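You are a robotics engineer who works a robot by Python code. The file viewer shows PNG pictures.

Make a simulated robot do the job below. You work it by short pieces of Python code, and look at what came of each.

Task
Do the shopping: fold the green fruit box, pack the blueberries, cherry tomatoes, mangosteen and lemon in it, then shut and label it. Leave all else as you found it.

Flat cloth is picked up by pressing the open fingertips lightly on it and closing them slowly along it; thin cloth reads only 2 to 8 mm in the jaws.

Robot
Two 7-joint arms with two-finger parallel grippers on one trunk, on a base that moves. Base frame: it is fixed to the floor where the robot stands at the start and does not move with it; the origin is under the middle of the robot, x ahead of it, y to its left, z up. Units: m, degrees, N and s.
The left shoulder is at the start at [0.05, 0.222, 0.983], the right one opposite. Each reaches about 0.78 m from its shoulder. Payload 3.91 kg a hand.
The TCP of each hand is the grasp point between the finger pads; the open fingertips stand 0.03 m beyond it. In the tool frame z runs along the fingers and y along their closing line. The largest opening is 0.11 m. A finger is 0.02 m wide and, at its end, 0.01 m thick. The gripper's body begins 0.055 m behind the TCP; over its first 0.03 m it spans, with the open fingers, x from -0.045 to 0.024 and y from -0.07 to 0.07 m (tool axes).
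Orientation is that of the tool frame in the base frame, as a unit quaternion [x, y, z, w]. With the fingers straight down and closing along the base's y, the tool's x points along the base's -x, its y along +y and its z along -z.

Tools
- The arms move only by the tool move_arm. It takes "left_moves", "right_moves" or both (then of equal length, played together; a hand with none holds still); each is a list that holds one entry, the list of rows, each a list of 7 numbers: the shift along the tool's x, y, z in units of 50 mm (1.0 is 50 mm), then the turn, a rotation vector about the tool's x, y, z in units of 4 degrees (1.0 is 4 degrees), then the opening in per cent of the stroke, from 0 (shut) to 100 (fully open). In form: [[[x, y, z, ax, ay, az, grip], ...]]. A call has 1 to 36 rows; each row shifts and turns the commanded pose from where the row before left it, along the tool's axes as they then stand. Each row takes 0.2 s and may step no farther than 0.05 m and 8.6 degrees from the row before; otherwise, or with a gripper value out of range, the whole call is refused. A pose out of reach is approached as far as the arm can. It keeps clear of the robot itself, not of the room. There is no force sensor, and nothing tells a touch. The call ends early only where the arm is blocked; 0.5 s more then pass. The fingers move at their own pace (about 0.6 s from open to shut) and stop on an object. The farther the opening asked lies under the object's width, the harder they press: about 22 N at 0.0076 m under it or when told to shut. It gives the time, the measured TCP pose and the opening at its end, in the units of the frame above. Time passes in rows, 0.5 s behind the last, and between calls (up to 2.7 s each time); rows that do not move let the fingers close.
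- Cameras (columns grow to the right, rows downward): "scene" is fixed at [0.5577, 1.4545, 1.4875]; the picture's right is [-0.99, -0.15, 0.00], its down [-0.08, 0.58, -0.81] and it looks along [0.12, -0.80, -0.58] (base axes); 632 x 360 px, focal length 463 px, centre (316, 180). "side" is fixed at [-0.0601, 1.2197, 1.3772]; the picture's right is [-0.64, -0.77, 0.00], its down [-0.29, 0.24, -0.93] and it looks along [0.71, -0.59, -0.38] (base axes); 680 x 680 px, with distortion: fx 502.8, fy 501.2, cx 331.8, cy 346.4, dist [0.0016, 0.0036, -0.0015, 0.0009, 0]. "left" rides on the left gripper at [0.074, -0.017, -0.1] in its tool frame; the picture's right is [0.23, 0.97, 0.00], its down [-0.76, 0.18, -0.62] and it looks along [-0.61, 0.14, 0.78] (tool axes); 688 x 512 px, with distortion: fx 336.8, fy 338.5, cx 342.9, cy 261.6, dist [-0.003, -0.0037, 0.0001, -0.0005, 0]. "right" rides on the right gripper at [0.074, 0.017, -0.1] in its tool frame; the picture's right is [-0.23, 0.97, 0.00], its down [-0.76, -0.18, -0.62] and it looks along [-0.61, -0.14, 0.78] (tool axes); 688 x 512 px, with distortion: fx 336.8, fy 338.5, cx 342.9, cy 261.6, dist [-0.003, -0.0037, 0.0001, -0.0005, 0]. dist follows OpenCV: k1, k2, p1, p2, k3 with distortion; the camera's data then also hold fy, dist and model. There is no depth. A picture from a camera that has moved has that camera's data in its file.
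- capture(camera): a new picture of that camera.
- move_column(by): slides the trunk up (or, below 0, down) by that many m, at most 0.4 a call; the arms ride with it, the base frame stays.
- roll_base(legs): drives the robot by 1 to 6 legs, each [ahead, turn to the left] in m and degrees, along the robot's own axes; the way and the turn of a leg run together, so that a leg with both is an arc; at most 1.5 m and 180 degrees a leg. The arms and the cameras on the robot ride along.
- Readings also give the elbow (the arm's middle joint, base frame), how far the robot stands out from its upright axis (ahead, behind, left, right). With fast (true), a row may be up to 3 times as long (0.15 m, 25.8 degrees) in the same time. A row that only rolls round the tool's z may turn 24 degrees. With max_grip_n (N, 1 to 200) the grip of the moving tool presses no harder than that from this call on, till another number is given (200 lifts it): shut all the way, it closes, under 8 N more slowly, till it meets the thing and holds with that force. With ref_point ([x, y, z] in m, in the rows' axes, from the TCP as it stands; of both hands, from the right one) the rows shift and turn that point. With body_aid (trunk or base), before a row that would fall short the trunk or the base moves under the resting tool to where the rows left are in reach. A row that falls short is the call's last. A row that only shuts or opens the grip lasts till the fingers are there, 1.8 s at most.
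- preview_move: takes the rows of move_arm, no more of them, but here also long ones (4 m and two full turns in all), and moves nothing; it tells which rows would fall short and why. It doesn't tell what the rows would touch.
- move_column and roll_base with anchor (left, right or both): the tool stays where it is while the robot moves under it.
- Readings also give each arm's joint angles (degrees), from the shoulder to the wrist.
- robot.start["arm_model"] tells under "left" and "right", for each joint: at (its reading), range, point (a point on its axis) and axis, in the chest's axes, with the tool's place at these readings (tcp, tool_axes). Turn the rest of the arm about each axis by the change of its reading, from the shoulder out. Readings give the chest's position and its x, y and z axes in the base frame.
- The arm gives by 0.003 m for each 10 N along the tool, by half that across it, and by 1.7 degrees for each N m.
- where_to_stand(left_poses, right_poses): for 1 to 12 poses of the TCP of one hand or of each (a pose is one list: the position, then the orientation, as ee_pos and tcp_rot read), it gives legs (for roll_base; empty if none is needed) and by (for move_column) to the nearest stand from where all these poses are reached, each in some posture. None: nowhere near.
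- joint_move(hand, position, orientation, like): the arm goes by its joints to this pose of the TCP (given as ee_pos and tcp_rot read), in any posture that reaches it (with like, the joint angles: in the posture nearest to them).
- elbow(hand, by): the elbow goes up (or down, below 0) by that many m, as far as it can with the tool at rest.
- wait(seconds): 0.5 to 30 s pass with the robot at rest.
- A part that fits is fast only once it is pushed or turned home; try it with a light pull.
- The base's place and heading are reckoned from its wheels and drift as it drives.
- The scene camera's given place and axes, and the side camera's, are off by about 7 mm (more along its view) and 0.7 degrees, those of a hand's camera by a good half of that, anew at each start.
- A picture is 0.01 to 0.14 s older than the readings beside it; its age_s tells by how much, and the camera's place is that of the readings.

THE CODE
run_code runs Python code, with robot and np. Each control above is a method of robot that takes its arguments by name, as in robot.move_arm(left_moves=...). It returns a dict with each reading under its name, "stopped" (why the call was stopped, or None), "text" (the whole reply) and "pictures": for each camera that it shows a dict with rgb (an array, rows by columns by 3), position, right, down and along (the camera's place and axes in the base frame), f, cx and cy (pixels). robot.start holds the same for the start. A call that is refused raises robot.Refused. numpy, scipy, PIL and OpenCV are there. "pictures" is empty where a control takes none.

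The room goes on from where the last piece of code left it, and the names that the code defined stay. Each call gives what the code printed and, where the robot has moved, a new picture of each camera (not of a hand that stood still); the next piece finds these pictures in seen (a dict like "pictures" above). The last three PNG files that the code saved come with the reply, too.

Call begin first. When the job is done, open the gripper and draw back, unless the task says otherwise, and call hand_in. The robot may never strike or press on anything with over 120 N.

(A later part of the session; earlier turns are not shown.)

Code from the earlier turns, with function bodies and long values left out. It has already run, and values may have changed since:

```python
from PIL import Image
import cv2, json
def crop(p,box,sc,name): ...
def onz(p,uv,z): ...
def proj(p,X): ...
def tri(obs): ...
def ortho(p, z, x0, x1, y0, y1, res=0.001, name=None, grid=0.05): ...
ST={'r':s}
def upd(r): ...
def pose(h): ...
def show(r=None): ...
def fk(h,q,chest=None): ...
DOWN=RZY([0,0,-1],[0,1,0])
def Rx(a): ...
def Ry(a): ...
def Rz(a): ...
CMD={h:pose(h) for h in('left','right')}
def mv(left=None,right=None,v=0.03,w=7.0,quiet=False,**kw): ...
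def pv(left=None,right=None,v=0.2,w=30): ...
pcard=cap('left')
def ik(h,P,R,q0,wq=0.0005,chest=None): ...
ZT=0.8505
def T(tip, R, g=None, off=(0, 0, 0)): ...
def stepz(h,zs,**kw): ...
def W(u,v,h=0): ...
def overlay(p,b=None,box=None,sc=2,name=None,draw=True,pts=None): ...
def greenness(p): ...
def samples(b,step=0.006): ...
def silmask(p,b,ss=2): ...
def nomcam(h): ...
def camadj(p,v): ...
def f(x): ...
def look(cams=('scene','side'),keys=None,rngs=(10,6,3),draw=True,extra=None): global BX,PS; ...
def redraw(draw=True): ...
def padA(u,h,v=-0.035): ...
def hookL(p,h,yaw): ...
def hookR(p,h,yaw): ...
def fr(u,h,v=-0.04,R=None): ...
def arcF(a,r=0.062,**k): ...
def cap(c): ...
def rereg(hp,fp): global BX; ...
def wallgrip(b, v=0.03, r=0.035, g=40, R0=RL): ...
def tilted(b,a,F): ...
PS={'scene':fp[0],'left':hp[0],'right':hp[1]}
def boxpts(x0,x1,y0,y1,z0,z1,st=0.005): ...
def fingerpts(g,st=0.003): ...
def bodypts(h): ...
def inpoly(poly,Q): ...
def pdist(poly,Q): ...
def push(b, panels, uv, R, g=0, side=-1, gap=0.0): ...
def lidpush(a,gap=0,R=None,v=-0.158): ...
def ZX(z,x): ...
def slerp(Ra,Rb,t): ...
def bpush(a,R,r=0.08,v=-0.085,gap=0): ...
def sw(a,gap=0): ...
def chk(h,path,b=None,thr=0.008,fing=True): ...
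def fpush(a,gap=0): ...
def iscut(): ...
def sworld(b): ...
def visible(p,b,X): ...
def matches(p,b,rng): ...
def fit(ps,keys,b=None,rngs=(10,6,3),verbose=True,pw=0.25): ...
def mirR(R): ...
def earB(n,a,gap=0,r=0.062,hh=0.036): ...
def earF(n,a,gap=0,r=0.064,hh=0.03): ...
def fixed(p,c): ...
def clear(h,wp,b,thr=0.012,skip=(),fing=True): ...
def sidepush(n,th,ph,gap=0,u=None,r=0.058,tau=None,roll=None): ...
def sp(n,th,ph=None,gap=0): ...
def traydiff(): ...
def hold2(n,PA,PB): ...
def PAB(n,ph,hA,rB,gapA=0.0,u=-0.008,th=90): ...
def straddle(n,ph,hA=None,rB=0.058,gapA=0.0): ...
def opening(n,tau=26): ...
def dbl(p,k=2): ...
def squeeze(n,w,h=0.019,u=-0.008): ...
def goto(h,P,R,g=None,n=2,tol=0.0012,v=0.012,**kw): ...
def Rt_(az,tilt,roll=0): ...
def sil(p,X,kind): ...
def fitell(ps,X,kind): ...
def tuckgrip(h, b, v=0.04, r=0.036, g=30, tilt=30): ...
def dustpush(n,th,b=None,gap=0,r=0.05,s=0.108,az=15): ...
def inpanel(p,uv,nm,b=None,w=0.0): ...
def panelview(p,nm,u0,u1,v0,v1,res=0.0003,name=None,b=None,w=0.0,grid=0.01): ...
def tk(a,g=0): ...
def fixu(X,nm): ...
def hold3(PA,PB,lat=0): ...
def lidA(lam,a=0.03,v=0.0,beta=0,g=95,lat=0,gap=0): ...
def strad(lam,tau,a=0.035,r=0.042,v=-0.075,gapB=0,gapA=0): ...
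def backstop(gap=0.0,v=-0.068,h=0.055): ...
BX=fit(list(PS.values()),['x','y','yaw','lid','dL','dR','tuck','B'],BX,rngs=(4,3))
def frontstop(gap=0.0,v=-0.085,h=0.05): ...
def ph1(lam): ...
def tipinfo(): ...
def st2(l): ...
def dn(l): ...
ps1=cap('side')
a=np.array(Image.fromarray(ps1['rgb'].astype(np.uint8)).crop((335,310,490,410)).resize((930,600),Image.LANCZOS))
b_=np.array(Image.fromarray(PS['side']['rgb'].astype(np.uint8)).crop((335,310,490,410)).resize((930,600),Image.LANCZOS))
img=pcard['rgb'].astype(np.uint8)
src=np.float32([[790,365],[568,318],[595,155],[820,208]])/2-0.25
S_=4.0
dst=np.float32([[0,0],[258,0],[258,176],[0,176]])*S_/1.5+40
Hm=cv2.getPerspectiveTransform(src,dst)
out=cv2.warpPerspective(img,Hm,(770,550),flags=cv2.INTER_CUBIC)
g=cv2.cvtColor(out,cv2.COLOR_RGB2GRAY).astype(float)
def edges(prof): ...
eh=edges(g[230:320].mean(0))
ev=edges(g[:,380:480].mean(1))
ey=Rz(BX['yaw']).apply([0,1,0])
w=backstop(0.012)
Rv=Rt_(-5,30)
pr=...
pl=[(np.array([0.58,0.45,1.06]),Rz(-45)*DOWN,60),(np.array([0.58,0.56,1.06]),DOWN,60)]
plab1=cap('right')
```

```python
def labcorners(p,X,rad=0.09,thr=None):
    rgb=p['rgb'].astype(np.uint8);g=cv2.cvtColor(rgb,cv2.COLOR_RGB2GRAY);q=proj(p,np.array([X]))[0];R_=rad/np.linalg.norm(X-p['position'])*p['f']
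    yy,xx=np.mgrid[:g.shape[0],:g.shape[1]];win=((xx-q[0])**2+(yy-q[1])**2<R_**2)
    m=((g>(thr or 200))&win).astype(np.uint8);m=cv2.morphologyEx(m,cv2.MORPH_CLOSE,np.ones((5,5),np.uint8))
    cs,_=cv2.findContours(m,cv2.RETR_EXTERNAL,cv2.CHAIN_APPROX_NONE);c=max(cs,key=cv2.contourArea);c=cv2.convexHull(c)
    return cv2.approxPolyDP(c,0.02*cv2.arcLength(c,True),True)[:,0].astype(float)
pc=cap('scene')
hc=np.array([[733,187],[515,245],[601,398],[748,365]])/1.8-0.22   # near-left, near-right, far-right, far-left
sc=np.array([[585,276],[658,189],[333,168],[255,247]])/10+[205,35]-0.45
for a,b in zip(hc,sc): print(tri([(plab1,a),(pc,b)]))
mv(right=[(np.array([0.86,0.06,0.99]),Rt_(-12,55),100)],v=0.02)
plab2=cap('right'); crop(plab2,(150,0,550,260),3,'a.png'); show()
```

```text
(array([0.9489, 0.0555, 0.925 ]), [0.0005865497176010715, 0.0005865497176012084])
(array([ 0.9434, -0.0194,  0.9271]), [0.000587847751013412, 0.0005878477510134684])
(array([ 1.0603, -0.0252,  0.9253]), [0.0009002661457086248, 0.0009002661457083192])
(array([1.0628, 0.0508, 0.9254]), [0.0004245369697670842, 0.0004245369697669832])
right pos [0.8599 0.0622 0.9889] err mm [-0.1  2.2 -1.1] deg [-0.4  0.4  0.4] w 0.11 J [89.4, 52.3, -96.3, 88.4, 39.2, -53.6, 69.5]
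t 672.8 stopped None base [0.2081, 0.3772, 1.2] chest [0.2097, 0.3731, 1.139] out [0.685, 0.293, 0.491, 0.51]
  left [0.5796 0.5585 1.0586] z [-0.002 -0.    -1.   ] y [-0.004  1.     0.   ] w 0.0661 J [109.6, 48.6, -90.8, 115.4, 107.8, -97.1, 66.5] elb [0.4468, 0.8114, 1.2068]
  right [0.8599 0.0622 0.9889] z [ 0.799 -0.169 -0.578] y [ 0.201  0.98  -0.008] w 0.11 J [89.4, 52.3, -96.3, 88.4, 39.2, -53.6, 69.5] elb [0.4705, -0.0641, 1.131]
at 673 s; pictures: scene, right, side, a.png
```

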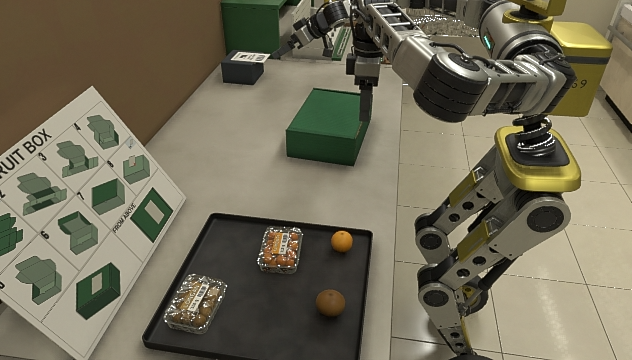

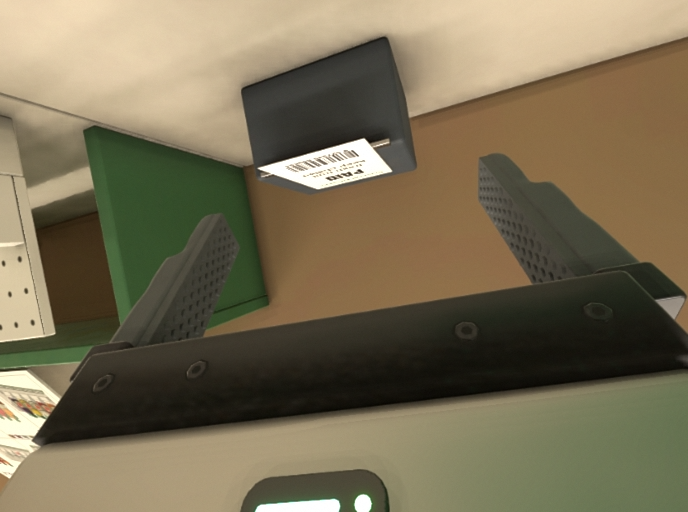

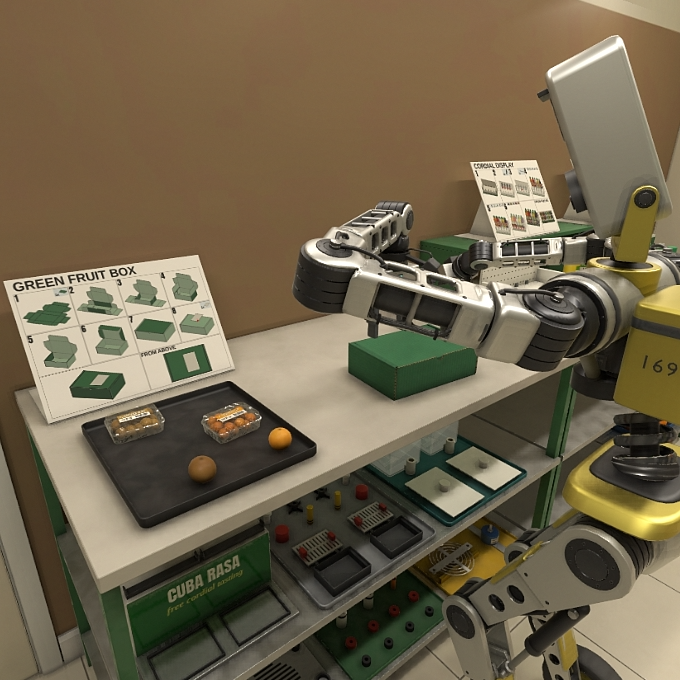

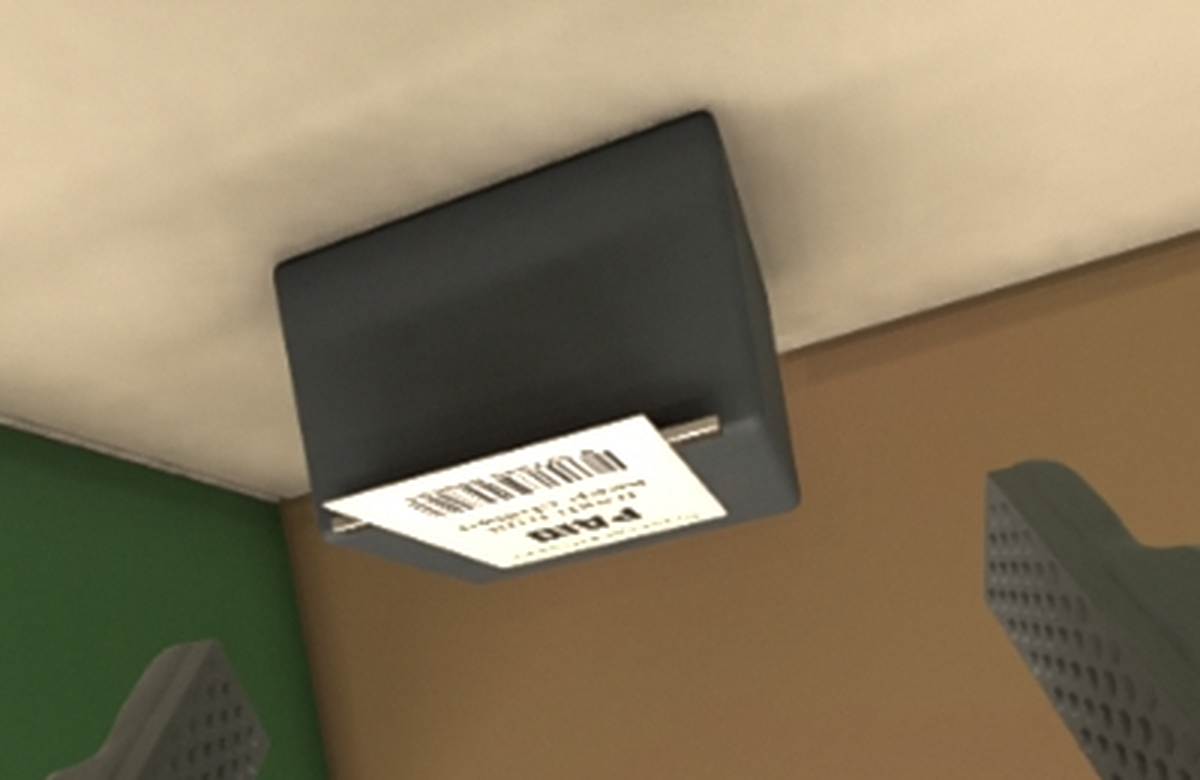

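```python
hc2=np.array([[643,415],[322,504],[500,568],[727,514]])/3+[150,0]-0.33
LC=[]
for a,b,c in zip(hc,hc2,sc):
    X,e=tri([(plab1,a),(plab2,b)]); X3,e3=tri([(plab1,a),(plab2,b),(pc,c)]); LC.append(X3); print(np.round(X,4),np.round(e,4),np.round(X3,4),np.round(e3,4))
LC=np.array(LC); print('len',np.linalg.norm(LC[3]-LC[0]),np.linalg.norm(LC[2]-LC[1]),'wid',np.linalg.norm(LC[0]-LC[1]),np.linalg.norm(LC[2]-LC[3]))
d=(LC[3]-LC[0])+(LC[2]-LC[1]); print('yaw',np.degrees(np.arctan2(d[1],d[0])),'centre',LC.mean(0))
print('bar',tri([(plab1,np.array([767,224])/1.8-0.22),(plab2,np.array([718,416])/3+[150,0]-0.33)]),tri([(plab1,np.array([768,232])/1.8-0.22),(plab2,np.array([719,428])/3+[150,0]-0.33)]))
print('foot',onz(plab2,np.array([708,111])/3+[150,0],ZT),onz(plab2,np.array([277,268])/3+[150,0],ZT),onz(plab1,np.array([755,106])/1.8,ZT))
r=ST['r']; c0=np.array(r['chest position']);C0=np.array(r['chest axes']).T
for roll in (90,-90):
  for dz in (0,-0.08):
    q=r['right_joint angles']
    for P,R in [((0.88,0.02,0.95),Rt_(-2.5,70,roll*0.6)),((0.937,0.017,0.926),Rt_(-2.5,86,roll)),((0.80,0.1,1.0),Rt_(-2.5,82,roll)),((0.61,0.355,0.95),Rt_(-5,78,roll))]:
        q,e,a=ik('right',np.array(P),R,q,chest=(c0+[0,0,dz],C0)); print(roll,dz,np.round(q),round(e*1000,1),np.round(fk('right',q,(c0+[0,0,dz],C0))[2][3],3),np.round(R.apply([1,0,0]),2))
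```

```text
[0.9475 0.0554 0.9272] [0.0001 0.0001] [0.9487 0.0555 0.9258] [0.0001 0.0011 0.0012]
[ 0.9443 -0.0195  0.9271] [0.0002 0.0002] [ 0.9433 -0.019   0.9273] [0.0006 0.0004 0.0007]
[ 1.0549 -0.0242  0.9292] [0.0003 0.0003] [ 1.0598 -0.0255  0.9264] [0.0003 0.002  0.0019]
[1.0571 0.051  0.9294] [0.0004 0.0004] [1.0624 0.0509 0.9267] [0.0005 0.0019 0.0015]
len 0.1137947481983601 0.11670648304005458 wid 0.0747631901545675 0.07640172613007022
yaw -2.759489524380785 centre [1.0035 0.0155 0.9266]
bar (array([0.9721, 0.066 , 0.9243]), [0.0006595374636685306, 0.0006595374636684105]) (array([0.9735, 0.0657, 0.9266]), [0.0005133000482173411, 0.0005133000482173394])
foot [0.992  0.0737 0.8505] [ 0.987  -0.0449  0.8505] [0.9856 0.0743 0.8505]
90 0 [  86.   56. -108.   81.    3.  -28.   45.] 0.0 [ 0.455 -0.078  1.121] [-0.24 -0.8  -0.55]
90 0 [  78.   41. -113.   55.  -44.  -31.   60.] 0.0 [ 0.501 -0.022  1.082] [-0.04 -1.   -0.  ]
90 0 [  96.   59. -121.  110.  -13.  -56.   24.] 0.0 [ 0.44  -0.089  1.148] [-0.04 -1.    0.  ]
90 0 [  53.   16.  -94.  124.  -28. -114.   -3.] 0.0 [0.498 0.093 0.962] [-0.09 -1.   -0.  ]
90 -0.08 [ 100.   58. -113.   86.   23.  -30.   29.] 0.0 [ 0.445 -0.085  1.082] [-0.24 -0.8  -0.55]
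90 -0.08 [  86.   47. -108.   66.  -28.  -27.   39.] 0.0 [ 0.486 -0.048  1.037] [-0.04 -1.   -0.  ]
90 -0.08 [ 104.   63. -113.  114.    2.  -53.    9.] 0.0 [ 0.422 -0.1    1.087] [-0.04 -1.    0.  ]
90 -0.08 [  45.   10.  -74.  131.  -34. -114.  -28.] 0.0 [0.479 0.123 0.852] [-0.09 -1.   -0.  ]
-90 0 [ 59.  55. -68.  81.  14. -30. 120.] 0.0 [ 0.435 -0.077  1.051] [-0.17  0.82 -0.55]
-90 0 [ 41.  27. -20.  55.  -1.  -7. 124.] 0.0 [0.459 0.03  0.948] [0.04 1.   0.  ]
-90 0 [ 19.  32. -14. 110.  -3. -46. 127.] 0.0 [0.373 0.002 0.905] [ 0.04  1.   -0.  ]
-90 0 [  2.   1. -53. 124. -61. -74. 138.] 0.0 [0.286 0.166 0.842] [ 0.09  1.   -0.  ]
-90 -0.08 [ 75.  59. -76.  86.  28. -36. 114.] 0.0 [ 0.437 -0.088  1.019] [-0.17  0.82 -0.55]
-90 -0.08 [ 49.  37. -34.  66.   2. -18. 138.] 0.0 [ 0.463 -0.015  0.911] [0.04 1.   0.  ]
-90 -0.08 [ 39.  50. -31. 114.   6. -56. 143.] 0.0 [ 0.41  -0.064  0.913] [ 0.04  1.   -0.  ]
-90 -0.08 [  33.    6.  -66.  131.  -43. -106.  141.] 0.0 [0.434 0.143 0.813] [ 0.09  1.   -0.  ]
at 673 s; pictures: none, as the robot has not moved
```

```python
print('shelf',onz(plab1,np.array([213,222])/1.8,ZT),'white',onz(pc,(340,61),ZT),onz(pc,(292,58),ZT),'wood',onz(pc,(356,64),ZT))
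LY=-2.5; ex=Rz(LY).apply([1,0,0]); LN=np.array([0.946,0.018,0.9268])
for az in (20,30):
  for dz in (0,-0.05):
    q=r['right_joint angles']; ch=(c0+[0,0,dz],C0)
    Rg=Rz(LY)*Ry(-3)*Rz(az)*Ry(6)*Ry(-90)*Rz(90)*DOWN if False else Rz(LY)*Ry(3.5)*Rt_(az,90,90)
    wg=T(LN+ex*0.016,Rg,30)
    Rp=Rz(BX['yaw'])*Ry(12)*Rt_(az,90,90); wp=T(W(-0.040,-0.02,0.095),Rp,0)
    for P,R in [((0.88,0.02,0.95),Rt_(5,70,54)),(wg[0]-Rg.apply([0,0,0.04]),Rg),(wg[0],Rg),((0.80,0.1,1.0),Rg),(wp[0]+[0,0,0.03],Rp),(wp[0],Rp),(wp[0]-Rp.apply([0,0,0.06]),Rp)]:
        q,e,a=ik('right',np.array(P),R,q,chest=ch); print(az,dz,np.round(P,3),np.round(q),round(e*1000,1),np.round(fk('right',q,ch)[2][3],3),np.round(R.apply([0,0,1]),2))
    print(clear('right',wg,BX,0.02),clear('right',wp,BX,0.02))
```

```text
shelf [ 0.9534 -0.1726  0.8505] white [ 0.7236 -0.1854  0.8505] [ 0.9057 -0.1842  0.8505] wood [ 0.662  -0.1665  0.8505]
20 0 [0.88 0.02 0.95] [  85.   58. -106.   79.    2.  -17.   42.] 0.0 [ 0.447 -0.084  1.117] [ 0.94  0.08 -0.34]
20 0 [ 0.895 -0.004  0.931] [ 46.  48. -48.  57.  -3.  17. -24.] 0.0 [ 0.432 -0.054  1.002] [ 0.95  0.3  -0.06]
20 0 [0.933 0.008 0.929] [ 55.  39. -52.  40.  -6.  22. -23.] 0.0 [ 0.474 -0.016  1.009] [ 0.95  0.3  -0.06]
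20 0 [0.8 0.1 1. ] [ 31.  61. -40. 104.  -8. -16. -16.] 0.0 [ 0.367 -0.098  1.012] [ 0.95  0.3  -0.06]
20 0 [0.606 0.345 0.983] [ 20.  24. -60. 138. -32. -76. -34.] 0.0 [0.372 0.05  0.88 ] [ 0.95  0.26 -0.2 ]
20 0 [0.606 0.345 0.953] [ 17.  26. -61. 135. -36. -71. -29.] 0.0 [0.356 0.039 0.878] [ 0.95  0.26 -0.2 ]
20 0 [0.549 0.33  0.965] [  4.  26. -62. 143. -47. -71. -33.] 6.5 [0.298 0.04  0.865] [ 0.95  0.26 -0.2 ]
['body-table 11', 'finger-obst2 0'] ['finger-F 12', 'finger-lid 8', 'finger-tuck 15']
20 -0.05 [0.88 0.02 0.95] [  97.   58. -115.   82.   15.  -18.   33.] 0.0 [ 0.443 -0.087  1.103] [ 0.94  0.08 -0.34]
20 -0.05 [ 0.895 -0.004  0.931] [ 54.  54. -59.  64.   6.  12. -24.] 0.0 [ 0.43  -0.075  0.989] [ 0.95  0.3  -0.06]
20 -0.05 [0.933 0.008 0.929] [ 62.  46. -64.  50.   3.  16. -21.] 0.0 [ 0.469 -0.043  0.992] [ 0.95  0.3  -0.06]
20 -0.05 [0.8 0.1 1. ] [ 48.  67. -54. 108.  -2. -20. -11.] 0.0 [ 0.376 -0.113  1.011] [ 0.95  0.3  -0.06]
20 -0.05 [0.606 0.345 0.983] [ 43.  27. -69. 143. -20. -92. -25.] 0.0 [0.459 0.04  0.892] [ 0.95  0.26 -0.2 ]
20 -0.05 [0.606 0.345 0.953] [ 39.  29. -73. 140. -25. -87. -21.] 0.0 [0.443 0.028 0.884] [ 0.95  0.26 -0.2 ]
20 -0.05 [0.549 0.33  0.965] [ 12.  17. -64. 143. -47. -82. -40.] 26.0 [0.337 0.086 0.807] [ 0.95  0.26 -0.2 ]
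['body-table 11', 'finger-obst2 0'] ['finger-F 12', 'finger-lid 8', 'finger-tuck 15']
30 0 [0.88 0.02 0.95] [  85.   58. -106.   79.    2.  -17.   42.] 0.0 [ 0.447 -0.084  1.117] [ 0.94  0.08 -0.34]
30 0 [ 0.9   -0.015  0.931] [ 61.  46. -74.  38.  12.  39. -25.] 0.0 [ 0.466 -0.043  1.037] [ 0.89  0.46 -0.05]
30 0 [0.935 0.003 0.928] [ 67.  29. -77.   8.   9.  50. -21.] 1.8 [0.519 0.033 1.038] [ 0.89  0.46 -0.05]
30 0 [0.8 0.1 1. ] [ 36.  64. -46.  98.   5.  -0. -25.] 0.0 [ 0.369 -0.106  1.032] [ 0.89  0.46 -0.05]
30 0 [0.607 0.34  0.983] [ 21.  34. -57. 140. -21. -63. -30.] 0.0 [0.372 0.003 0.904] [ 0.89  0.42 -0.18]
30 0 [0.607 0.34  0.953] [ 17.  35. -58. 136. -27. -58. -27.] 0.0 [ 0.354 -0.002  0.9  ] [ 0.89  0.42 -0.18]
30 0 [0.554 0.315 0.963] [ -1.  35. -51. 143. -37. -51. -31.] 15.7 [ 0.277 -0.006  0.887] [ 0.89  0.42 -0.18]
['body-table 10', 'finger-obst2 0'] ['body-F 16', 'finger-F 12', 'finger-lid 8', 'finger-tuck 14']
30 -0.05 [0.88 0.02 0.95] [  97.   58. -115.   82.   15.  -18.   33.] 0.0 [ 0.443 -0.087  1.103] [ 0.94  0.08 -0.34]
30 -0.05 [ 0.9   -0.015  0.931] [ 71.  52. -88.  48.  21.  34. -25.] 0.0 [ 0.458 -0.066  1.026] [ 0.89  0.46 -0.05]
30 -0.05 [0.935 0.003 0.928] [ 73.  41. -90.  31.  20.  38. -22.] 0.0 [ 0.497 -0.022  1.02 ] [ 0.89  0.46 -0.05]
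30 -0.05 [0.8 0.1 1. ] [ 52.  69. -58. 102.  11.  -3. -22.] 0.0 [ 0.374 -0.118  1.023] [ 0.89  0.46 -0.05]
30 -0.05 [0.607 0.34  0.983] [ 37.  34. -62. 143. -12. -74. -26.] 7.4 [0.432 0.003 0.892] [ 0.89  0.42 -0.18]
30 -0.05 [0.607 0.34  0.953] [ 33.  37. -64. 142. -18. -70. -24.] 0.0 [ 0.412 -0.009  0.885] [ 0.89  0.42 -0.18]
30 -0.05 [0.554 0.315 0.963] [  2.  27. -49. 143. -34. -54. -38.] 41.3 [0.293 0.031 0.818] [ 0.89  0.42 -0.18]
['body-table 10', 'finger-obst2 0'] ['body-F 16', 'finger-F 12', 'finger-lid 8', 'finger-tuck 14']
at 673 s; pictures: none, as the robot has not moved
```

```python
az=20; Rg=Rz(LY)*Ry(3.5)*Rt_(az,90,90); wg=T(LN+ex*0.016,Rg,30); zt=Rg.apply([0,0,1])
pr=[(np.array([0.86,0.02,0.98]),Rt_(5,70,54),50),(wg[0]-zt*0.05+[0,0,0.03],Rg,30),(wg[0]-zt*0.04+[0,0,0.003],Rg,30)]
chk('right',pr); pv(right=pr+[wg])
mv(right=pr,v=0.012,w=5); show()
plab3=cap('right'); overlay(plab3,None,(100,50,600,340),2.4,'a.png',draw=False,pts=LC)
crop(cap('scene'),(205,25,345,105),8,'c.png')
```

```text
chk right 15 [ 0.891 -0.005  0.948] ['finger-obst2 5']
 chk right 16 [ 0.895 -0.004  0.934] ['finger-obst2 0']
every row is in reach
right pos [ 0.8965 -0.0049  0.9323] err mm [ 1.2 -1.1 -1.5] deg [-0.   0.5  0.3] w 0.0331 J [37.8, 38.7, -20.9, 56.4, -55.1, 23.0, 8.3]
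t 678.5 stopped None base [0.2081, 0.3772, 1.2] chest [0.2105, 0.373, 1.1398] out [0.709, 0.293, 0.492, 0.524]
  left [0.5795 0.5584 1.0587] z [-0.002 -0.    -1.   ] y [-0.004  1.     0.   ] w 0.0661 J [109.5, 48.7, -91.0, 115.6, 107.6, -96.8, 66.6] elb [0.4493, 0.8113, 1.2094]
  right [ 0.8965 -0.0049  0.9323] z [ 0.95   0.306 -0.066] y [-0.07   0.002 -0.998] w 0.0331 J [37.8, 38.7, -20.9, 56.4, -55.1, 23.0, 8.3] elb [0.4331, -0.0244, 0.963]
at 679 s; pictures: scene, right, side, a.png, c.png
```

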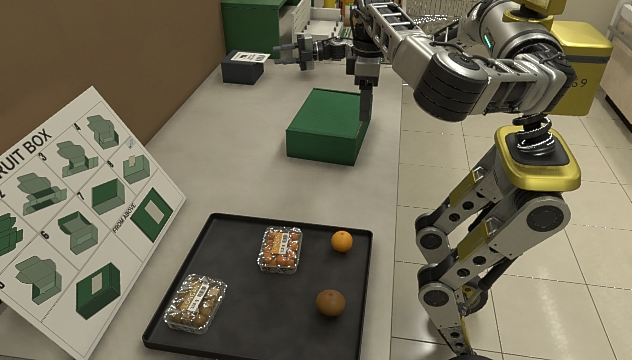

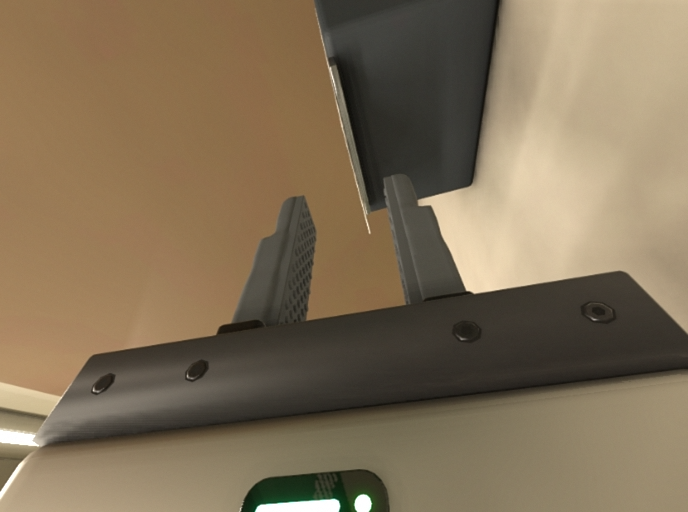

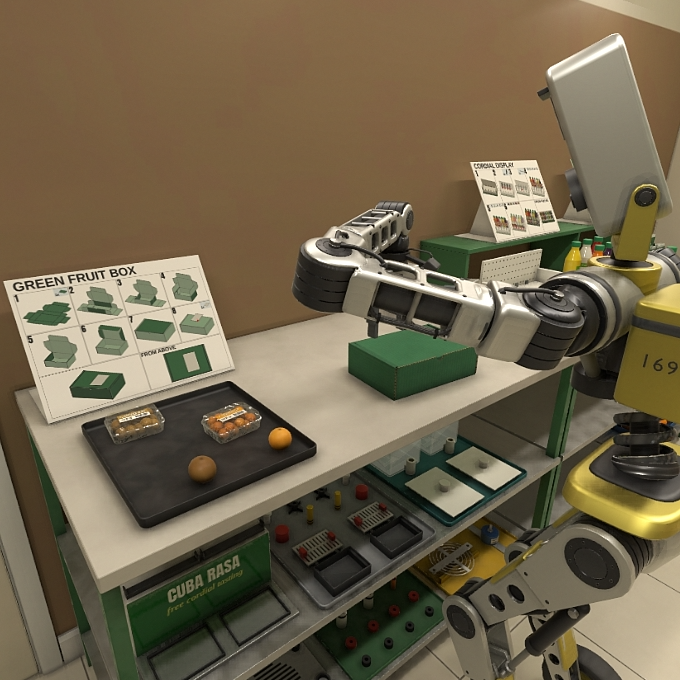

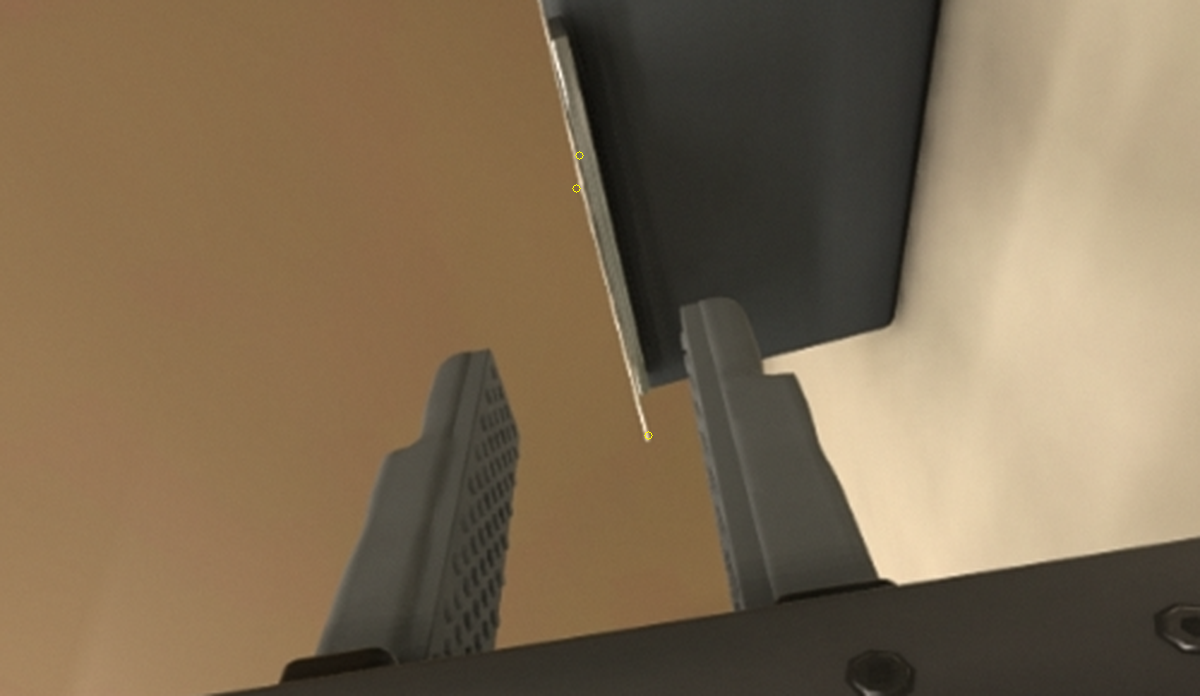

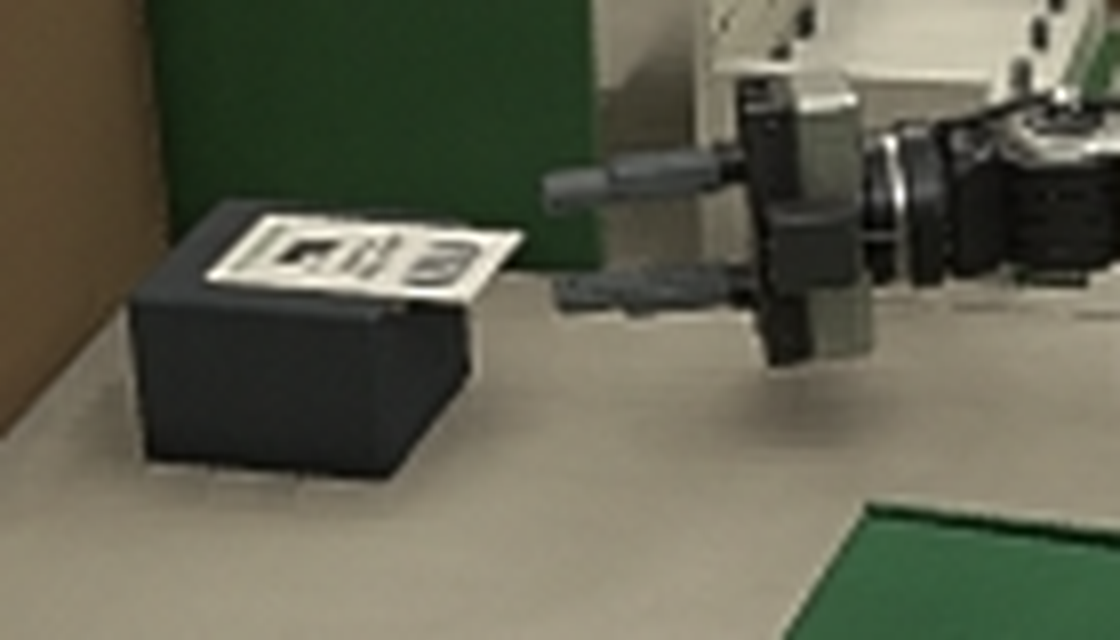

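```python
P=wg[0]+[0,0,0.0015]-np.array([0.001,-0.001,0])
mv(right=[(P,Rg,30)],v=0.008)
for i in range(2):
    tip=pose('right')[0]+pose('right')[1].apply([0,0,0.03]); e=tip-(LN+ex*0.016+[0,0,0.0004]); print(np.round(e*1000,1))
    if abs(e[2])<0.0008 and np.linalg.norm(e[:2])<0.002: break
    mv(right=[(CMD['right'][0]-e*0.8,Rg,30)],quiet=True)
print(pose('right')[0]+pose('right')[1].apply([0,0,0.03]))
plab4=cap('right'); overlay(plab4,None,(100,50,600,340),2.4,'a.png',draw=False,pts=LC)
crop(cap('scene'),(205,25,345,105),8,'c.png')
```

```text
right pos [0.9339 0.0101 0.9301] err mm [1.5 0.8 0.1] deg [-0.   0.5  0.3] w 0.0331 J [47.2, 30.7, -19.9, 40.8, -55.3, 27.5, -0.1]
[0.4 2.  0.9]
[-0.2  1.9  0.1]
[0.9618 0.0192 0.9273]
at 681 s; pictures: scene, right, side, a.png, c.png
```

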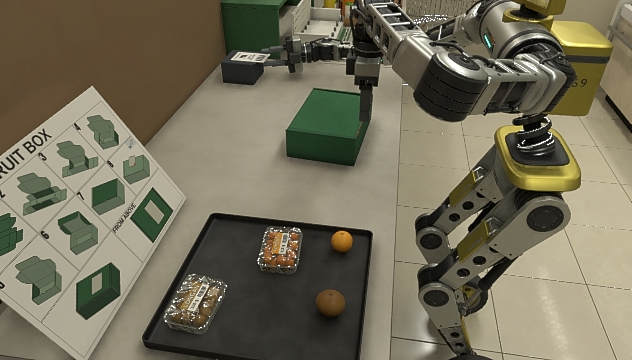

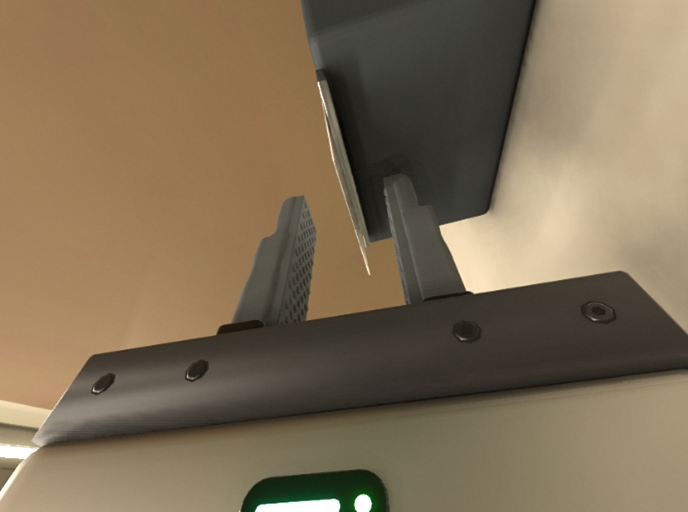

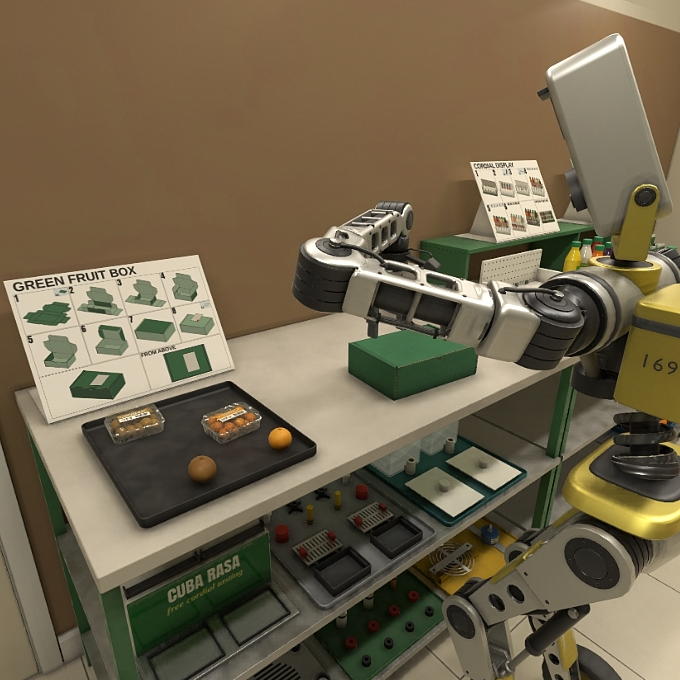

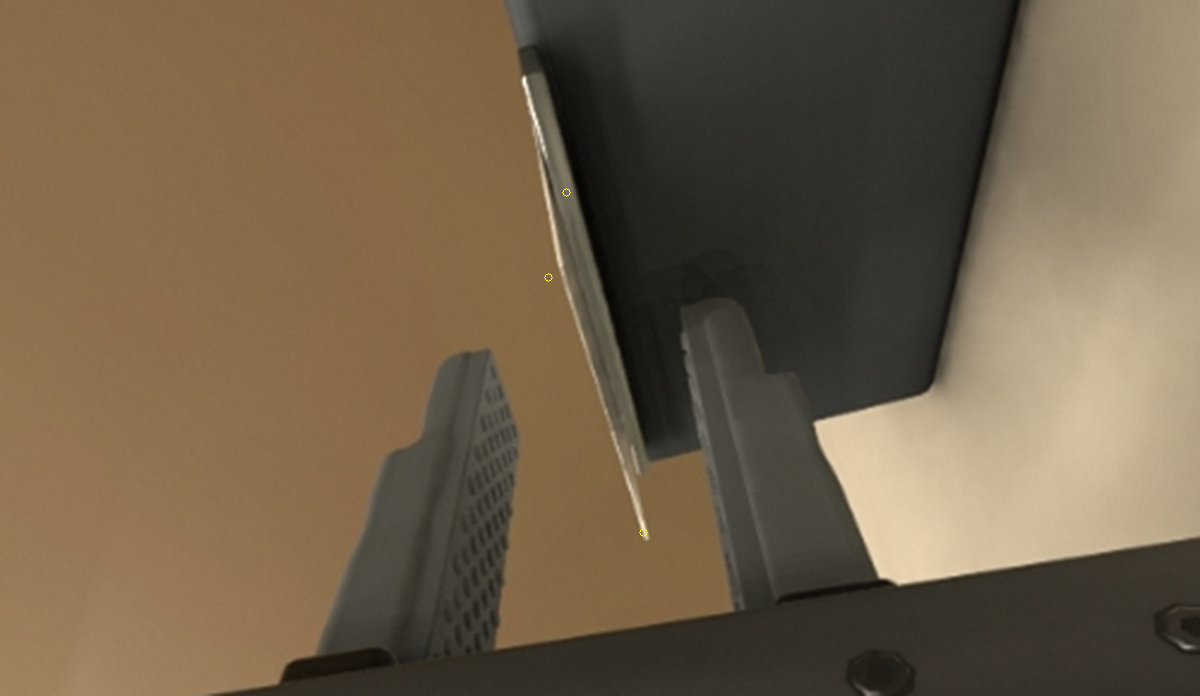

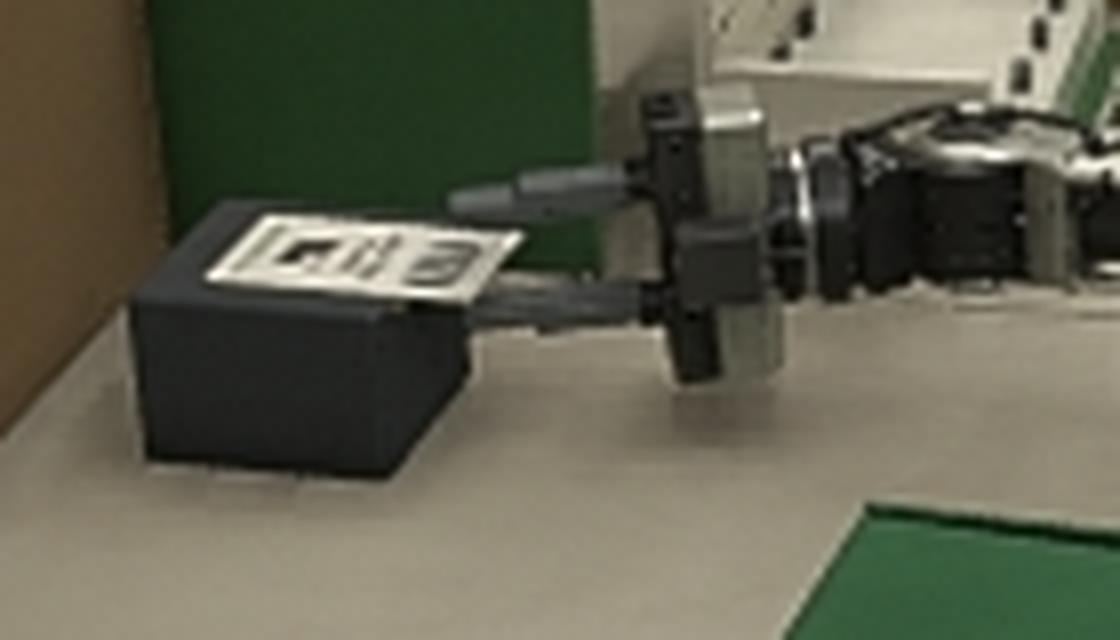

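```python
PR=cap('right');PSc=cap('scene');PSi=cap('side')
Image.fromarray(PR['rgb'].astype(np.uint8)).save('r.png')
uv=proj(PSc,np.array([LN]))[0];print(uv)
crop(PSc,(max(0,int(uv[0])-80),max(0,int(uv[1])-50),int(uv[0])+100,int(uv[1])+60),5,'sc.png')
uv=proj(PSi,np.array([LN]))[0];print(uv)
crop(PSi,(max(0,int(uv[0])-90),max(0,int(uv[1])-70),int(uv[0])+90,int(uv[1])+70),5,'si.png')
show()
```

```text
[266.6882  57.3315]
[427.178  294.2272]
t 680.5 stopped None base [0.2081, 0.3772, 1.2] chest [0.2105, 0.3729, 1.1398] out [0.746, 0.293, 0.492, 0.512]
  left [0.5795 0.5584 1.0586] z [-0.002 -0.    -1.   ] y [-0.004  1.     0.   ] w 0.0661 J [109.4, 48.7, -91.0, 115.6, 107.6, -96.8, 66.6] elb [0.4493, 0.8113, 1.2094]
  right [0.9333 0.0101 0.9293] z [ 0.95   0.304 -0.068] y [-0.072  0.002 -0.997] w 0.0331 J [47.0, 30.9, -20.0, 41.1, -55.3, 27.5, 0.1] elb [0.4718, 0.0125, 0.9766]
at 681 s; pictures: r.png, sc.png, si.png
```

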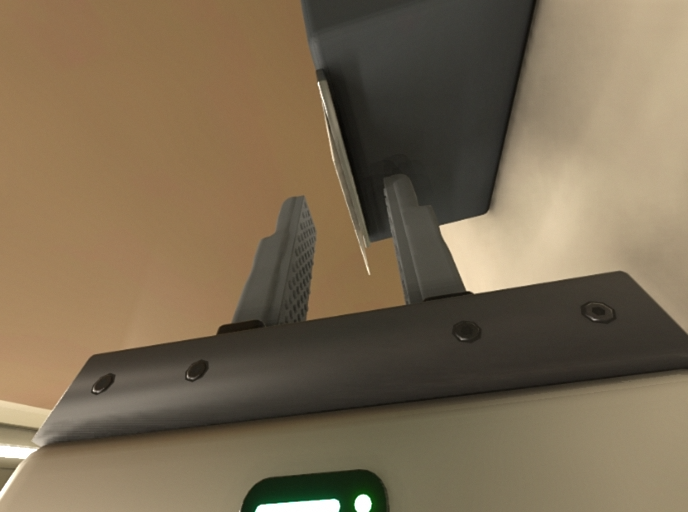

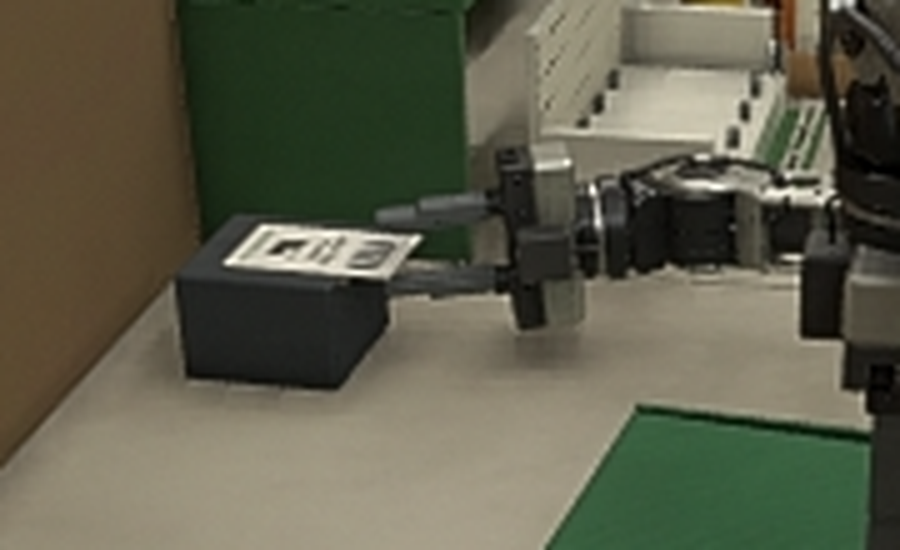

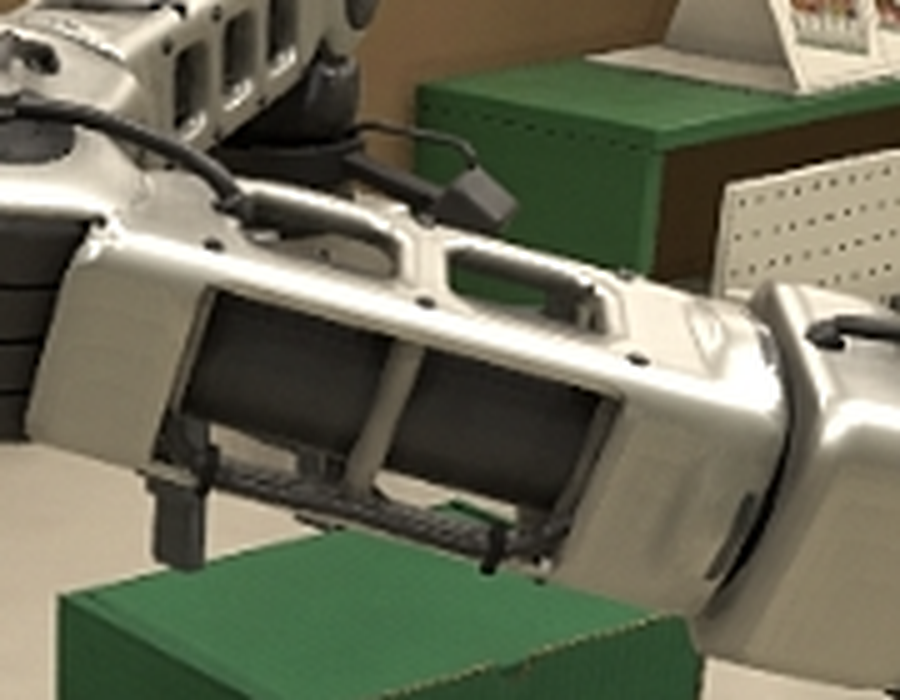

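```python
PSc0=PSc;PR0=PR
mv(right=[(None,None,12)])
mv(right=[(None,None,0)])
def lab_look(n='a'):
    global PR,PSc
    PR=cap('right');PSc=cap('scene')
    Image.fromarray(PR['rgb'].astype(np.uint8)).save('r.png')
    tip=pose('right')[0]+pose('right')[1].apply([0,0,0.03])
    uv=proj(PSc,np.array([tip]))[0]
    crop(PSc,(max(0,int(uv[0])-80),max(0,int(uv[1])-55),int(uv[0])+100,max(0,int(uv[1])-55)+110),5,'sc.png')
    print('tip',tip)
lab_look()
```

```text
right pos [0.9333 0.0102 0.9292] err mm [ 1.2  2.5 -0.1] deg [-0.6  0.3  0.3] w 0.0132 J [47.0, 31.0, -20.1, 41.2, -55.4, 27.4, -0.1]
right pos [0.9329 0.0084 0.9305] err mm [0.8 0.7 1.2] deg [-0.1 -0.1  0.4] w 0.0004 J [46.9, 30.7, -19.4, 41.1, -54.9, 27.7, -0.8]
tip [0.9614 0.0176 0.9288]
at 682 s; pictures: scene, right, side, r.png, sc.png
```

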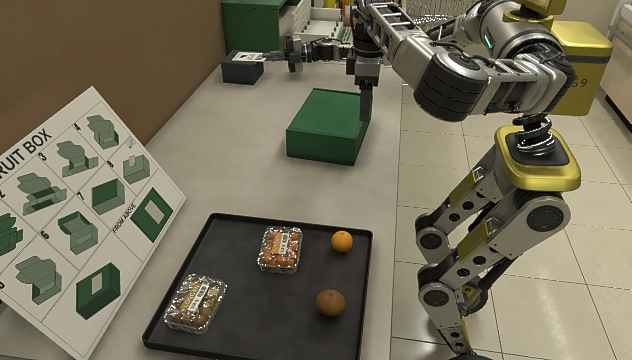

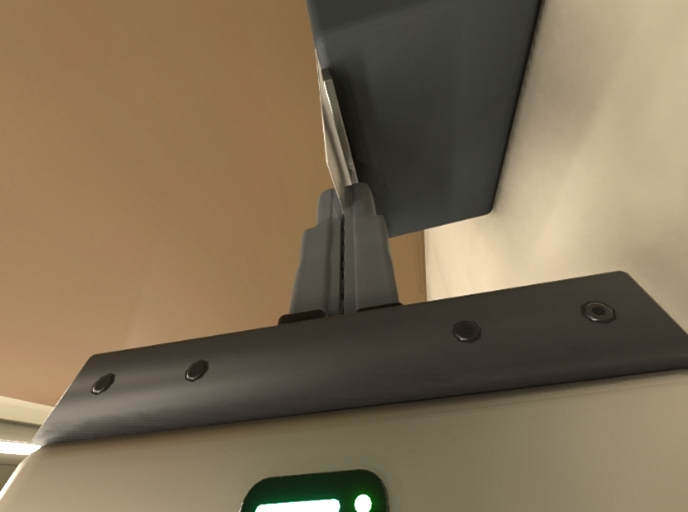

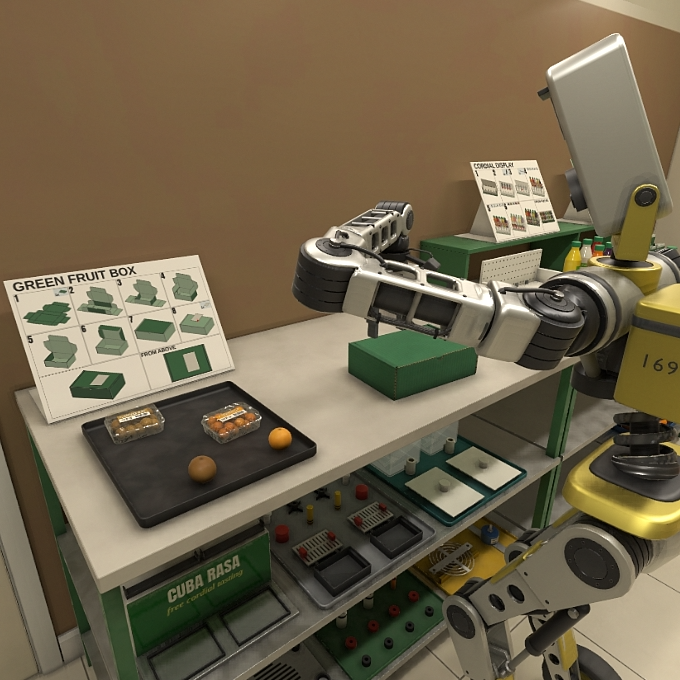

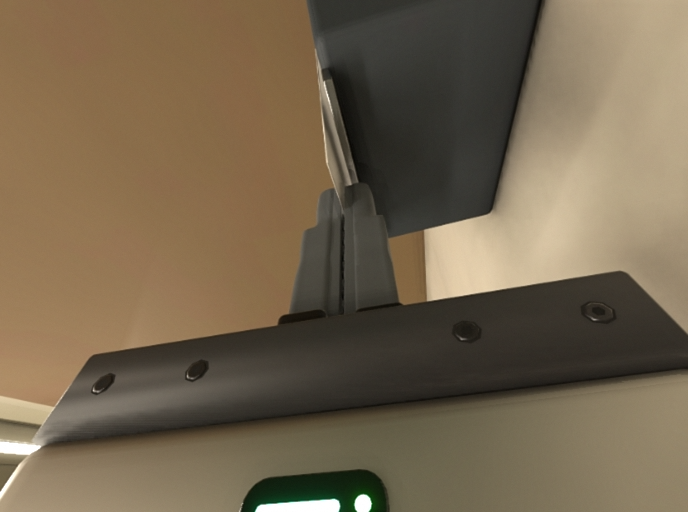

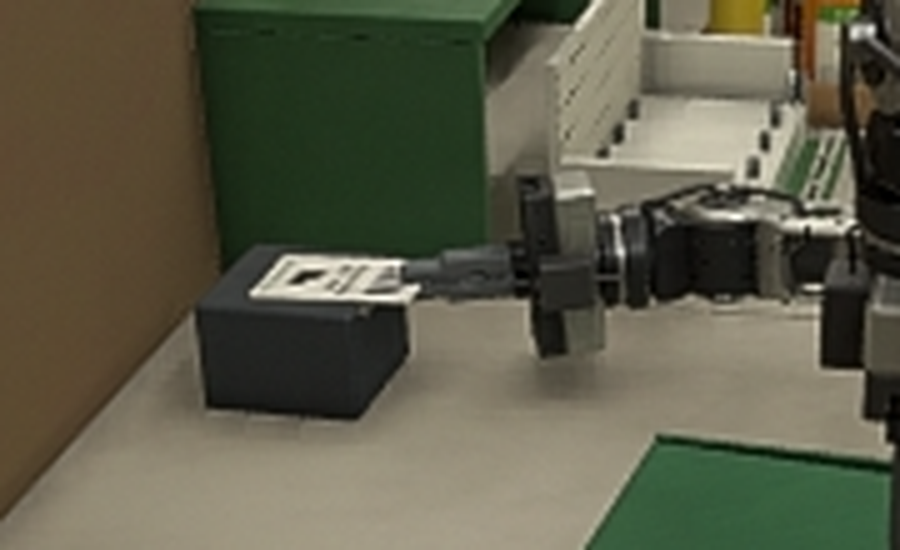

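```python
p0=CMD['right'][0].copy();PG=p0.copy()
mv(right=[(p0+np.array([0,0,0.012]),None,0)],v=0.003)
lab_look()
```

```text
right pos [0.9323 0.0089 0.9414] err mm [0.2 1.2 0.1] deg [-0.   0.6  0.2] w 0.0004 J [47.2, 32.5, -22.0, 43.6, -56.1, 26.2, 3.8]
tip [0.9608 0.018  0.9394]
at 683 s; pictures: scene, right, side, r.png, sc.png
```

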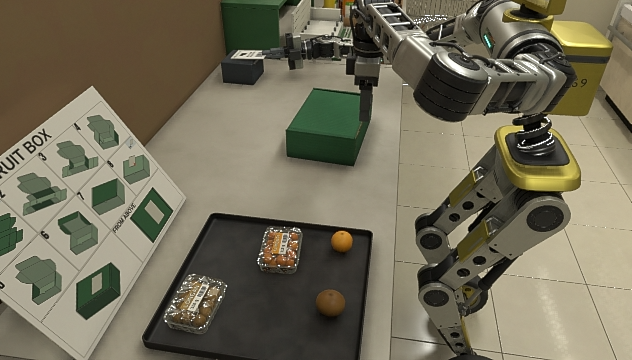

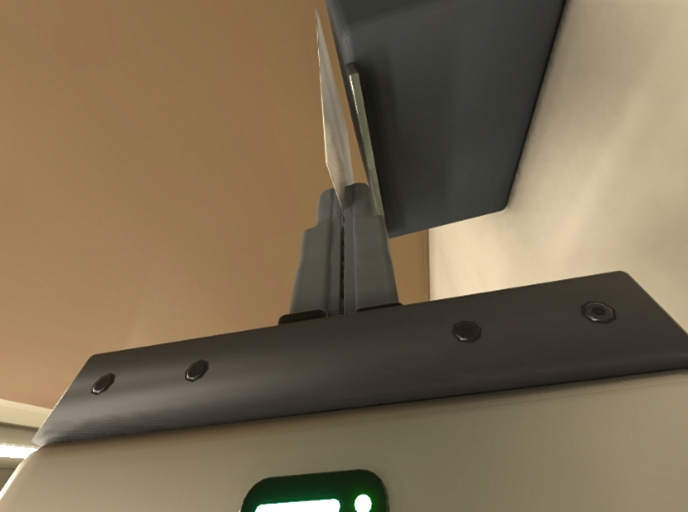

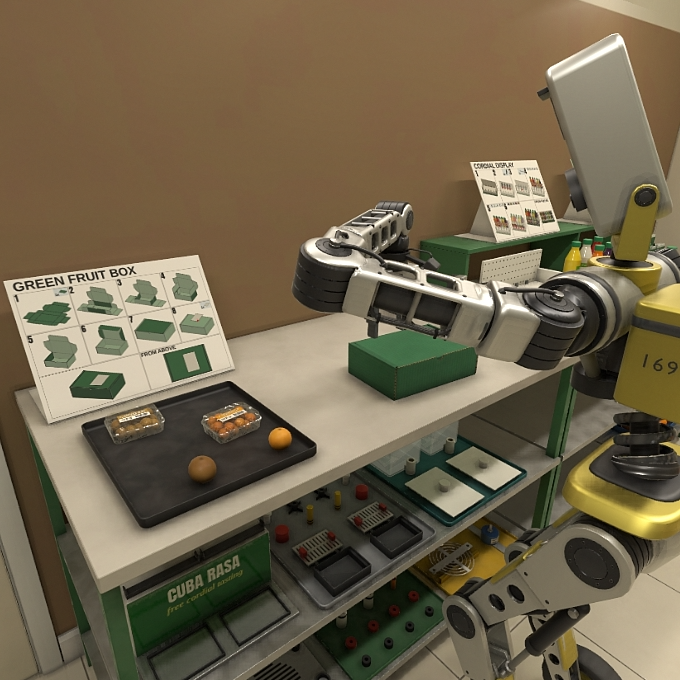

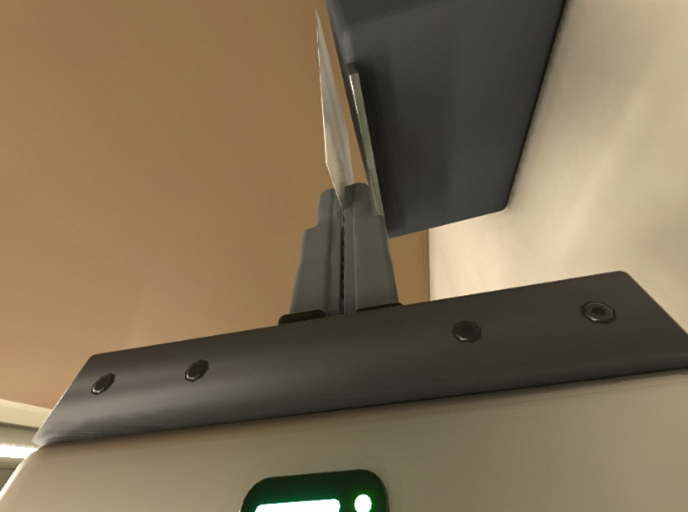

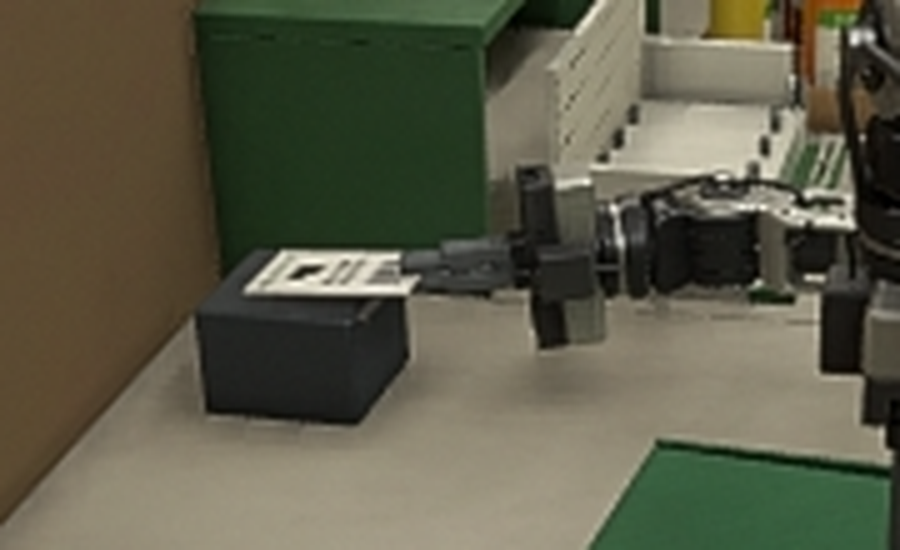

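```python
mv(right=[(PG+np.array([-0.005,0,0.04]),None,0),(PG+np.array([-0.08,0.0,0.10]),None,0)],v=0.012)
lab_look(); show()
```

```text
right pos [0.8526 0.0079 1.0284] err mm [ 0.5  0.2 -0.9] deg [-0.2  0.6  0.2] w 0.0004 J [47.2, 63.7, -48.9, 83.3, -61.1, 4.4, 44.7]
tip [0.8811 0.017  1.0264]
t 685.8 stopped None base [0.2081, 0.3772, 1.2] chest [0.2106, 0.3729, 1.1398] out [0.664, 0.293, 0.491, 0.547]
  left [0.5796 0.5584 1.0586] z [-0.002 -0.    -1.   ] y [-0.004  1.     0.   ] w 0.0661 J [109.4, 48.7, -91.0, 115.6, 107.6, -96.8, 66.6] elb [0.4493, 0.8113, 1.2094]
  right [0.8526 0.0079 1.0284] z [ 0.95   0.304 -0.068] y [-0.071 -0.001 -0.998] w 0.0004 J [47.2, 63.7, -48.9, 83.3, -61.1, 4.4, 44.7] elb [0.3893, -0.103, 1.0499]
at 686 s; pictures: scene, right, side, r.png, sc.png
```

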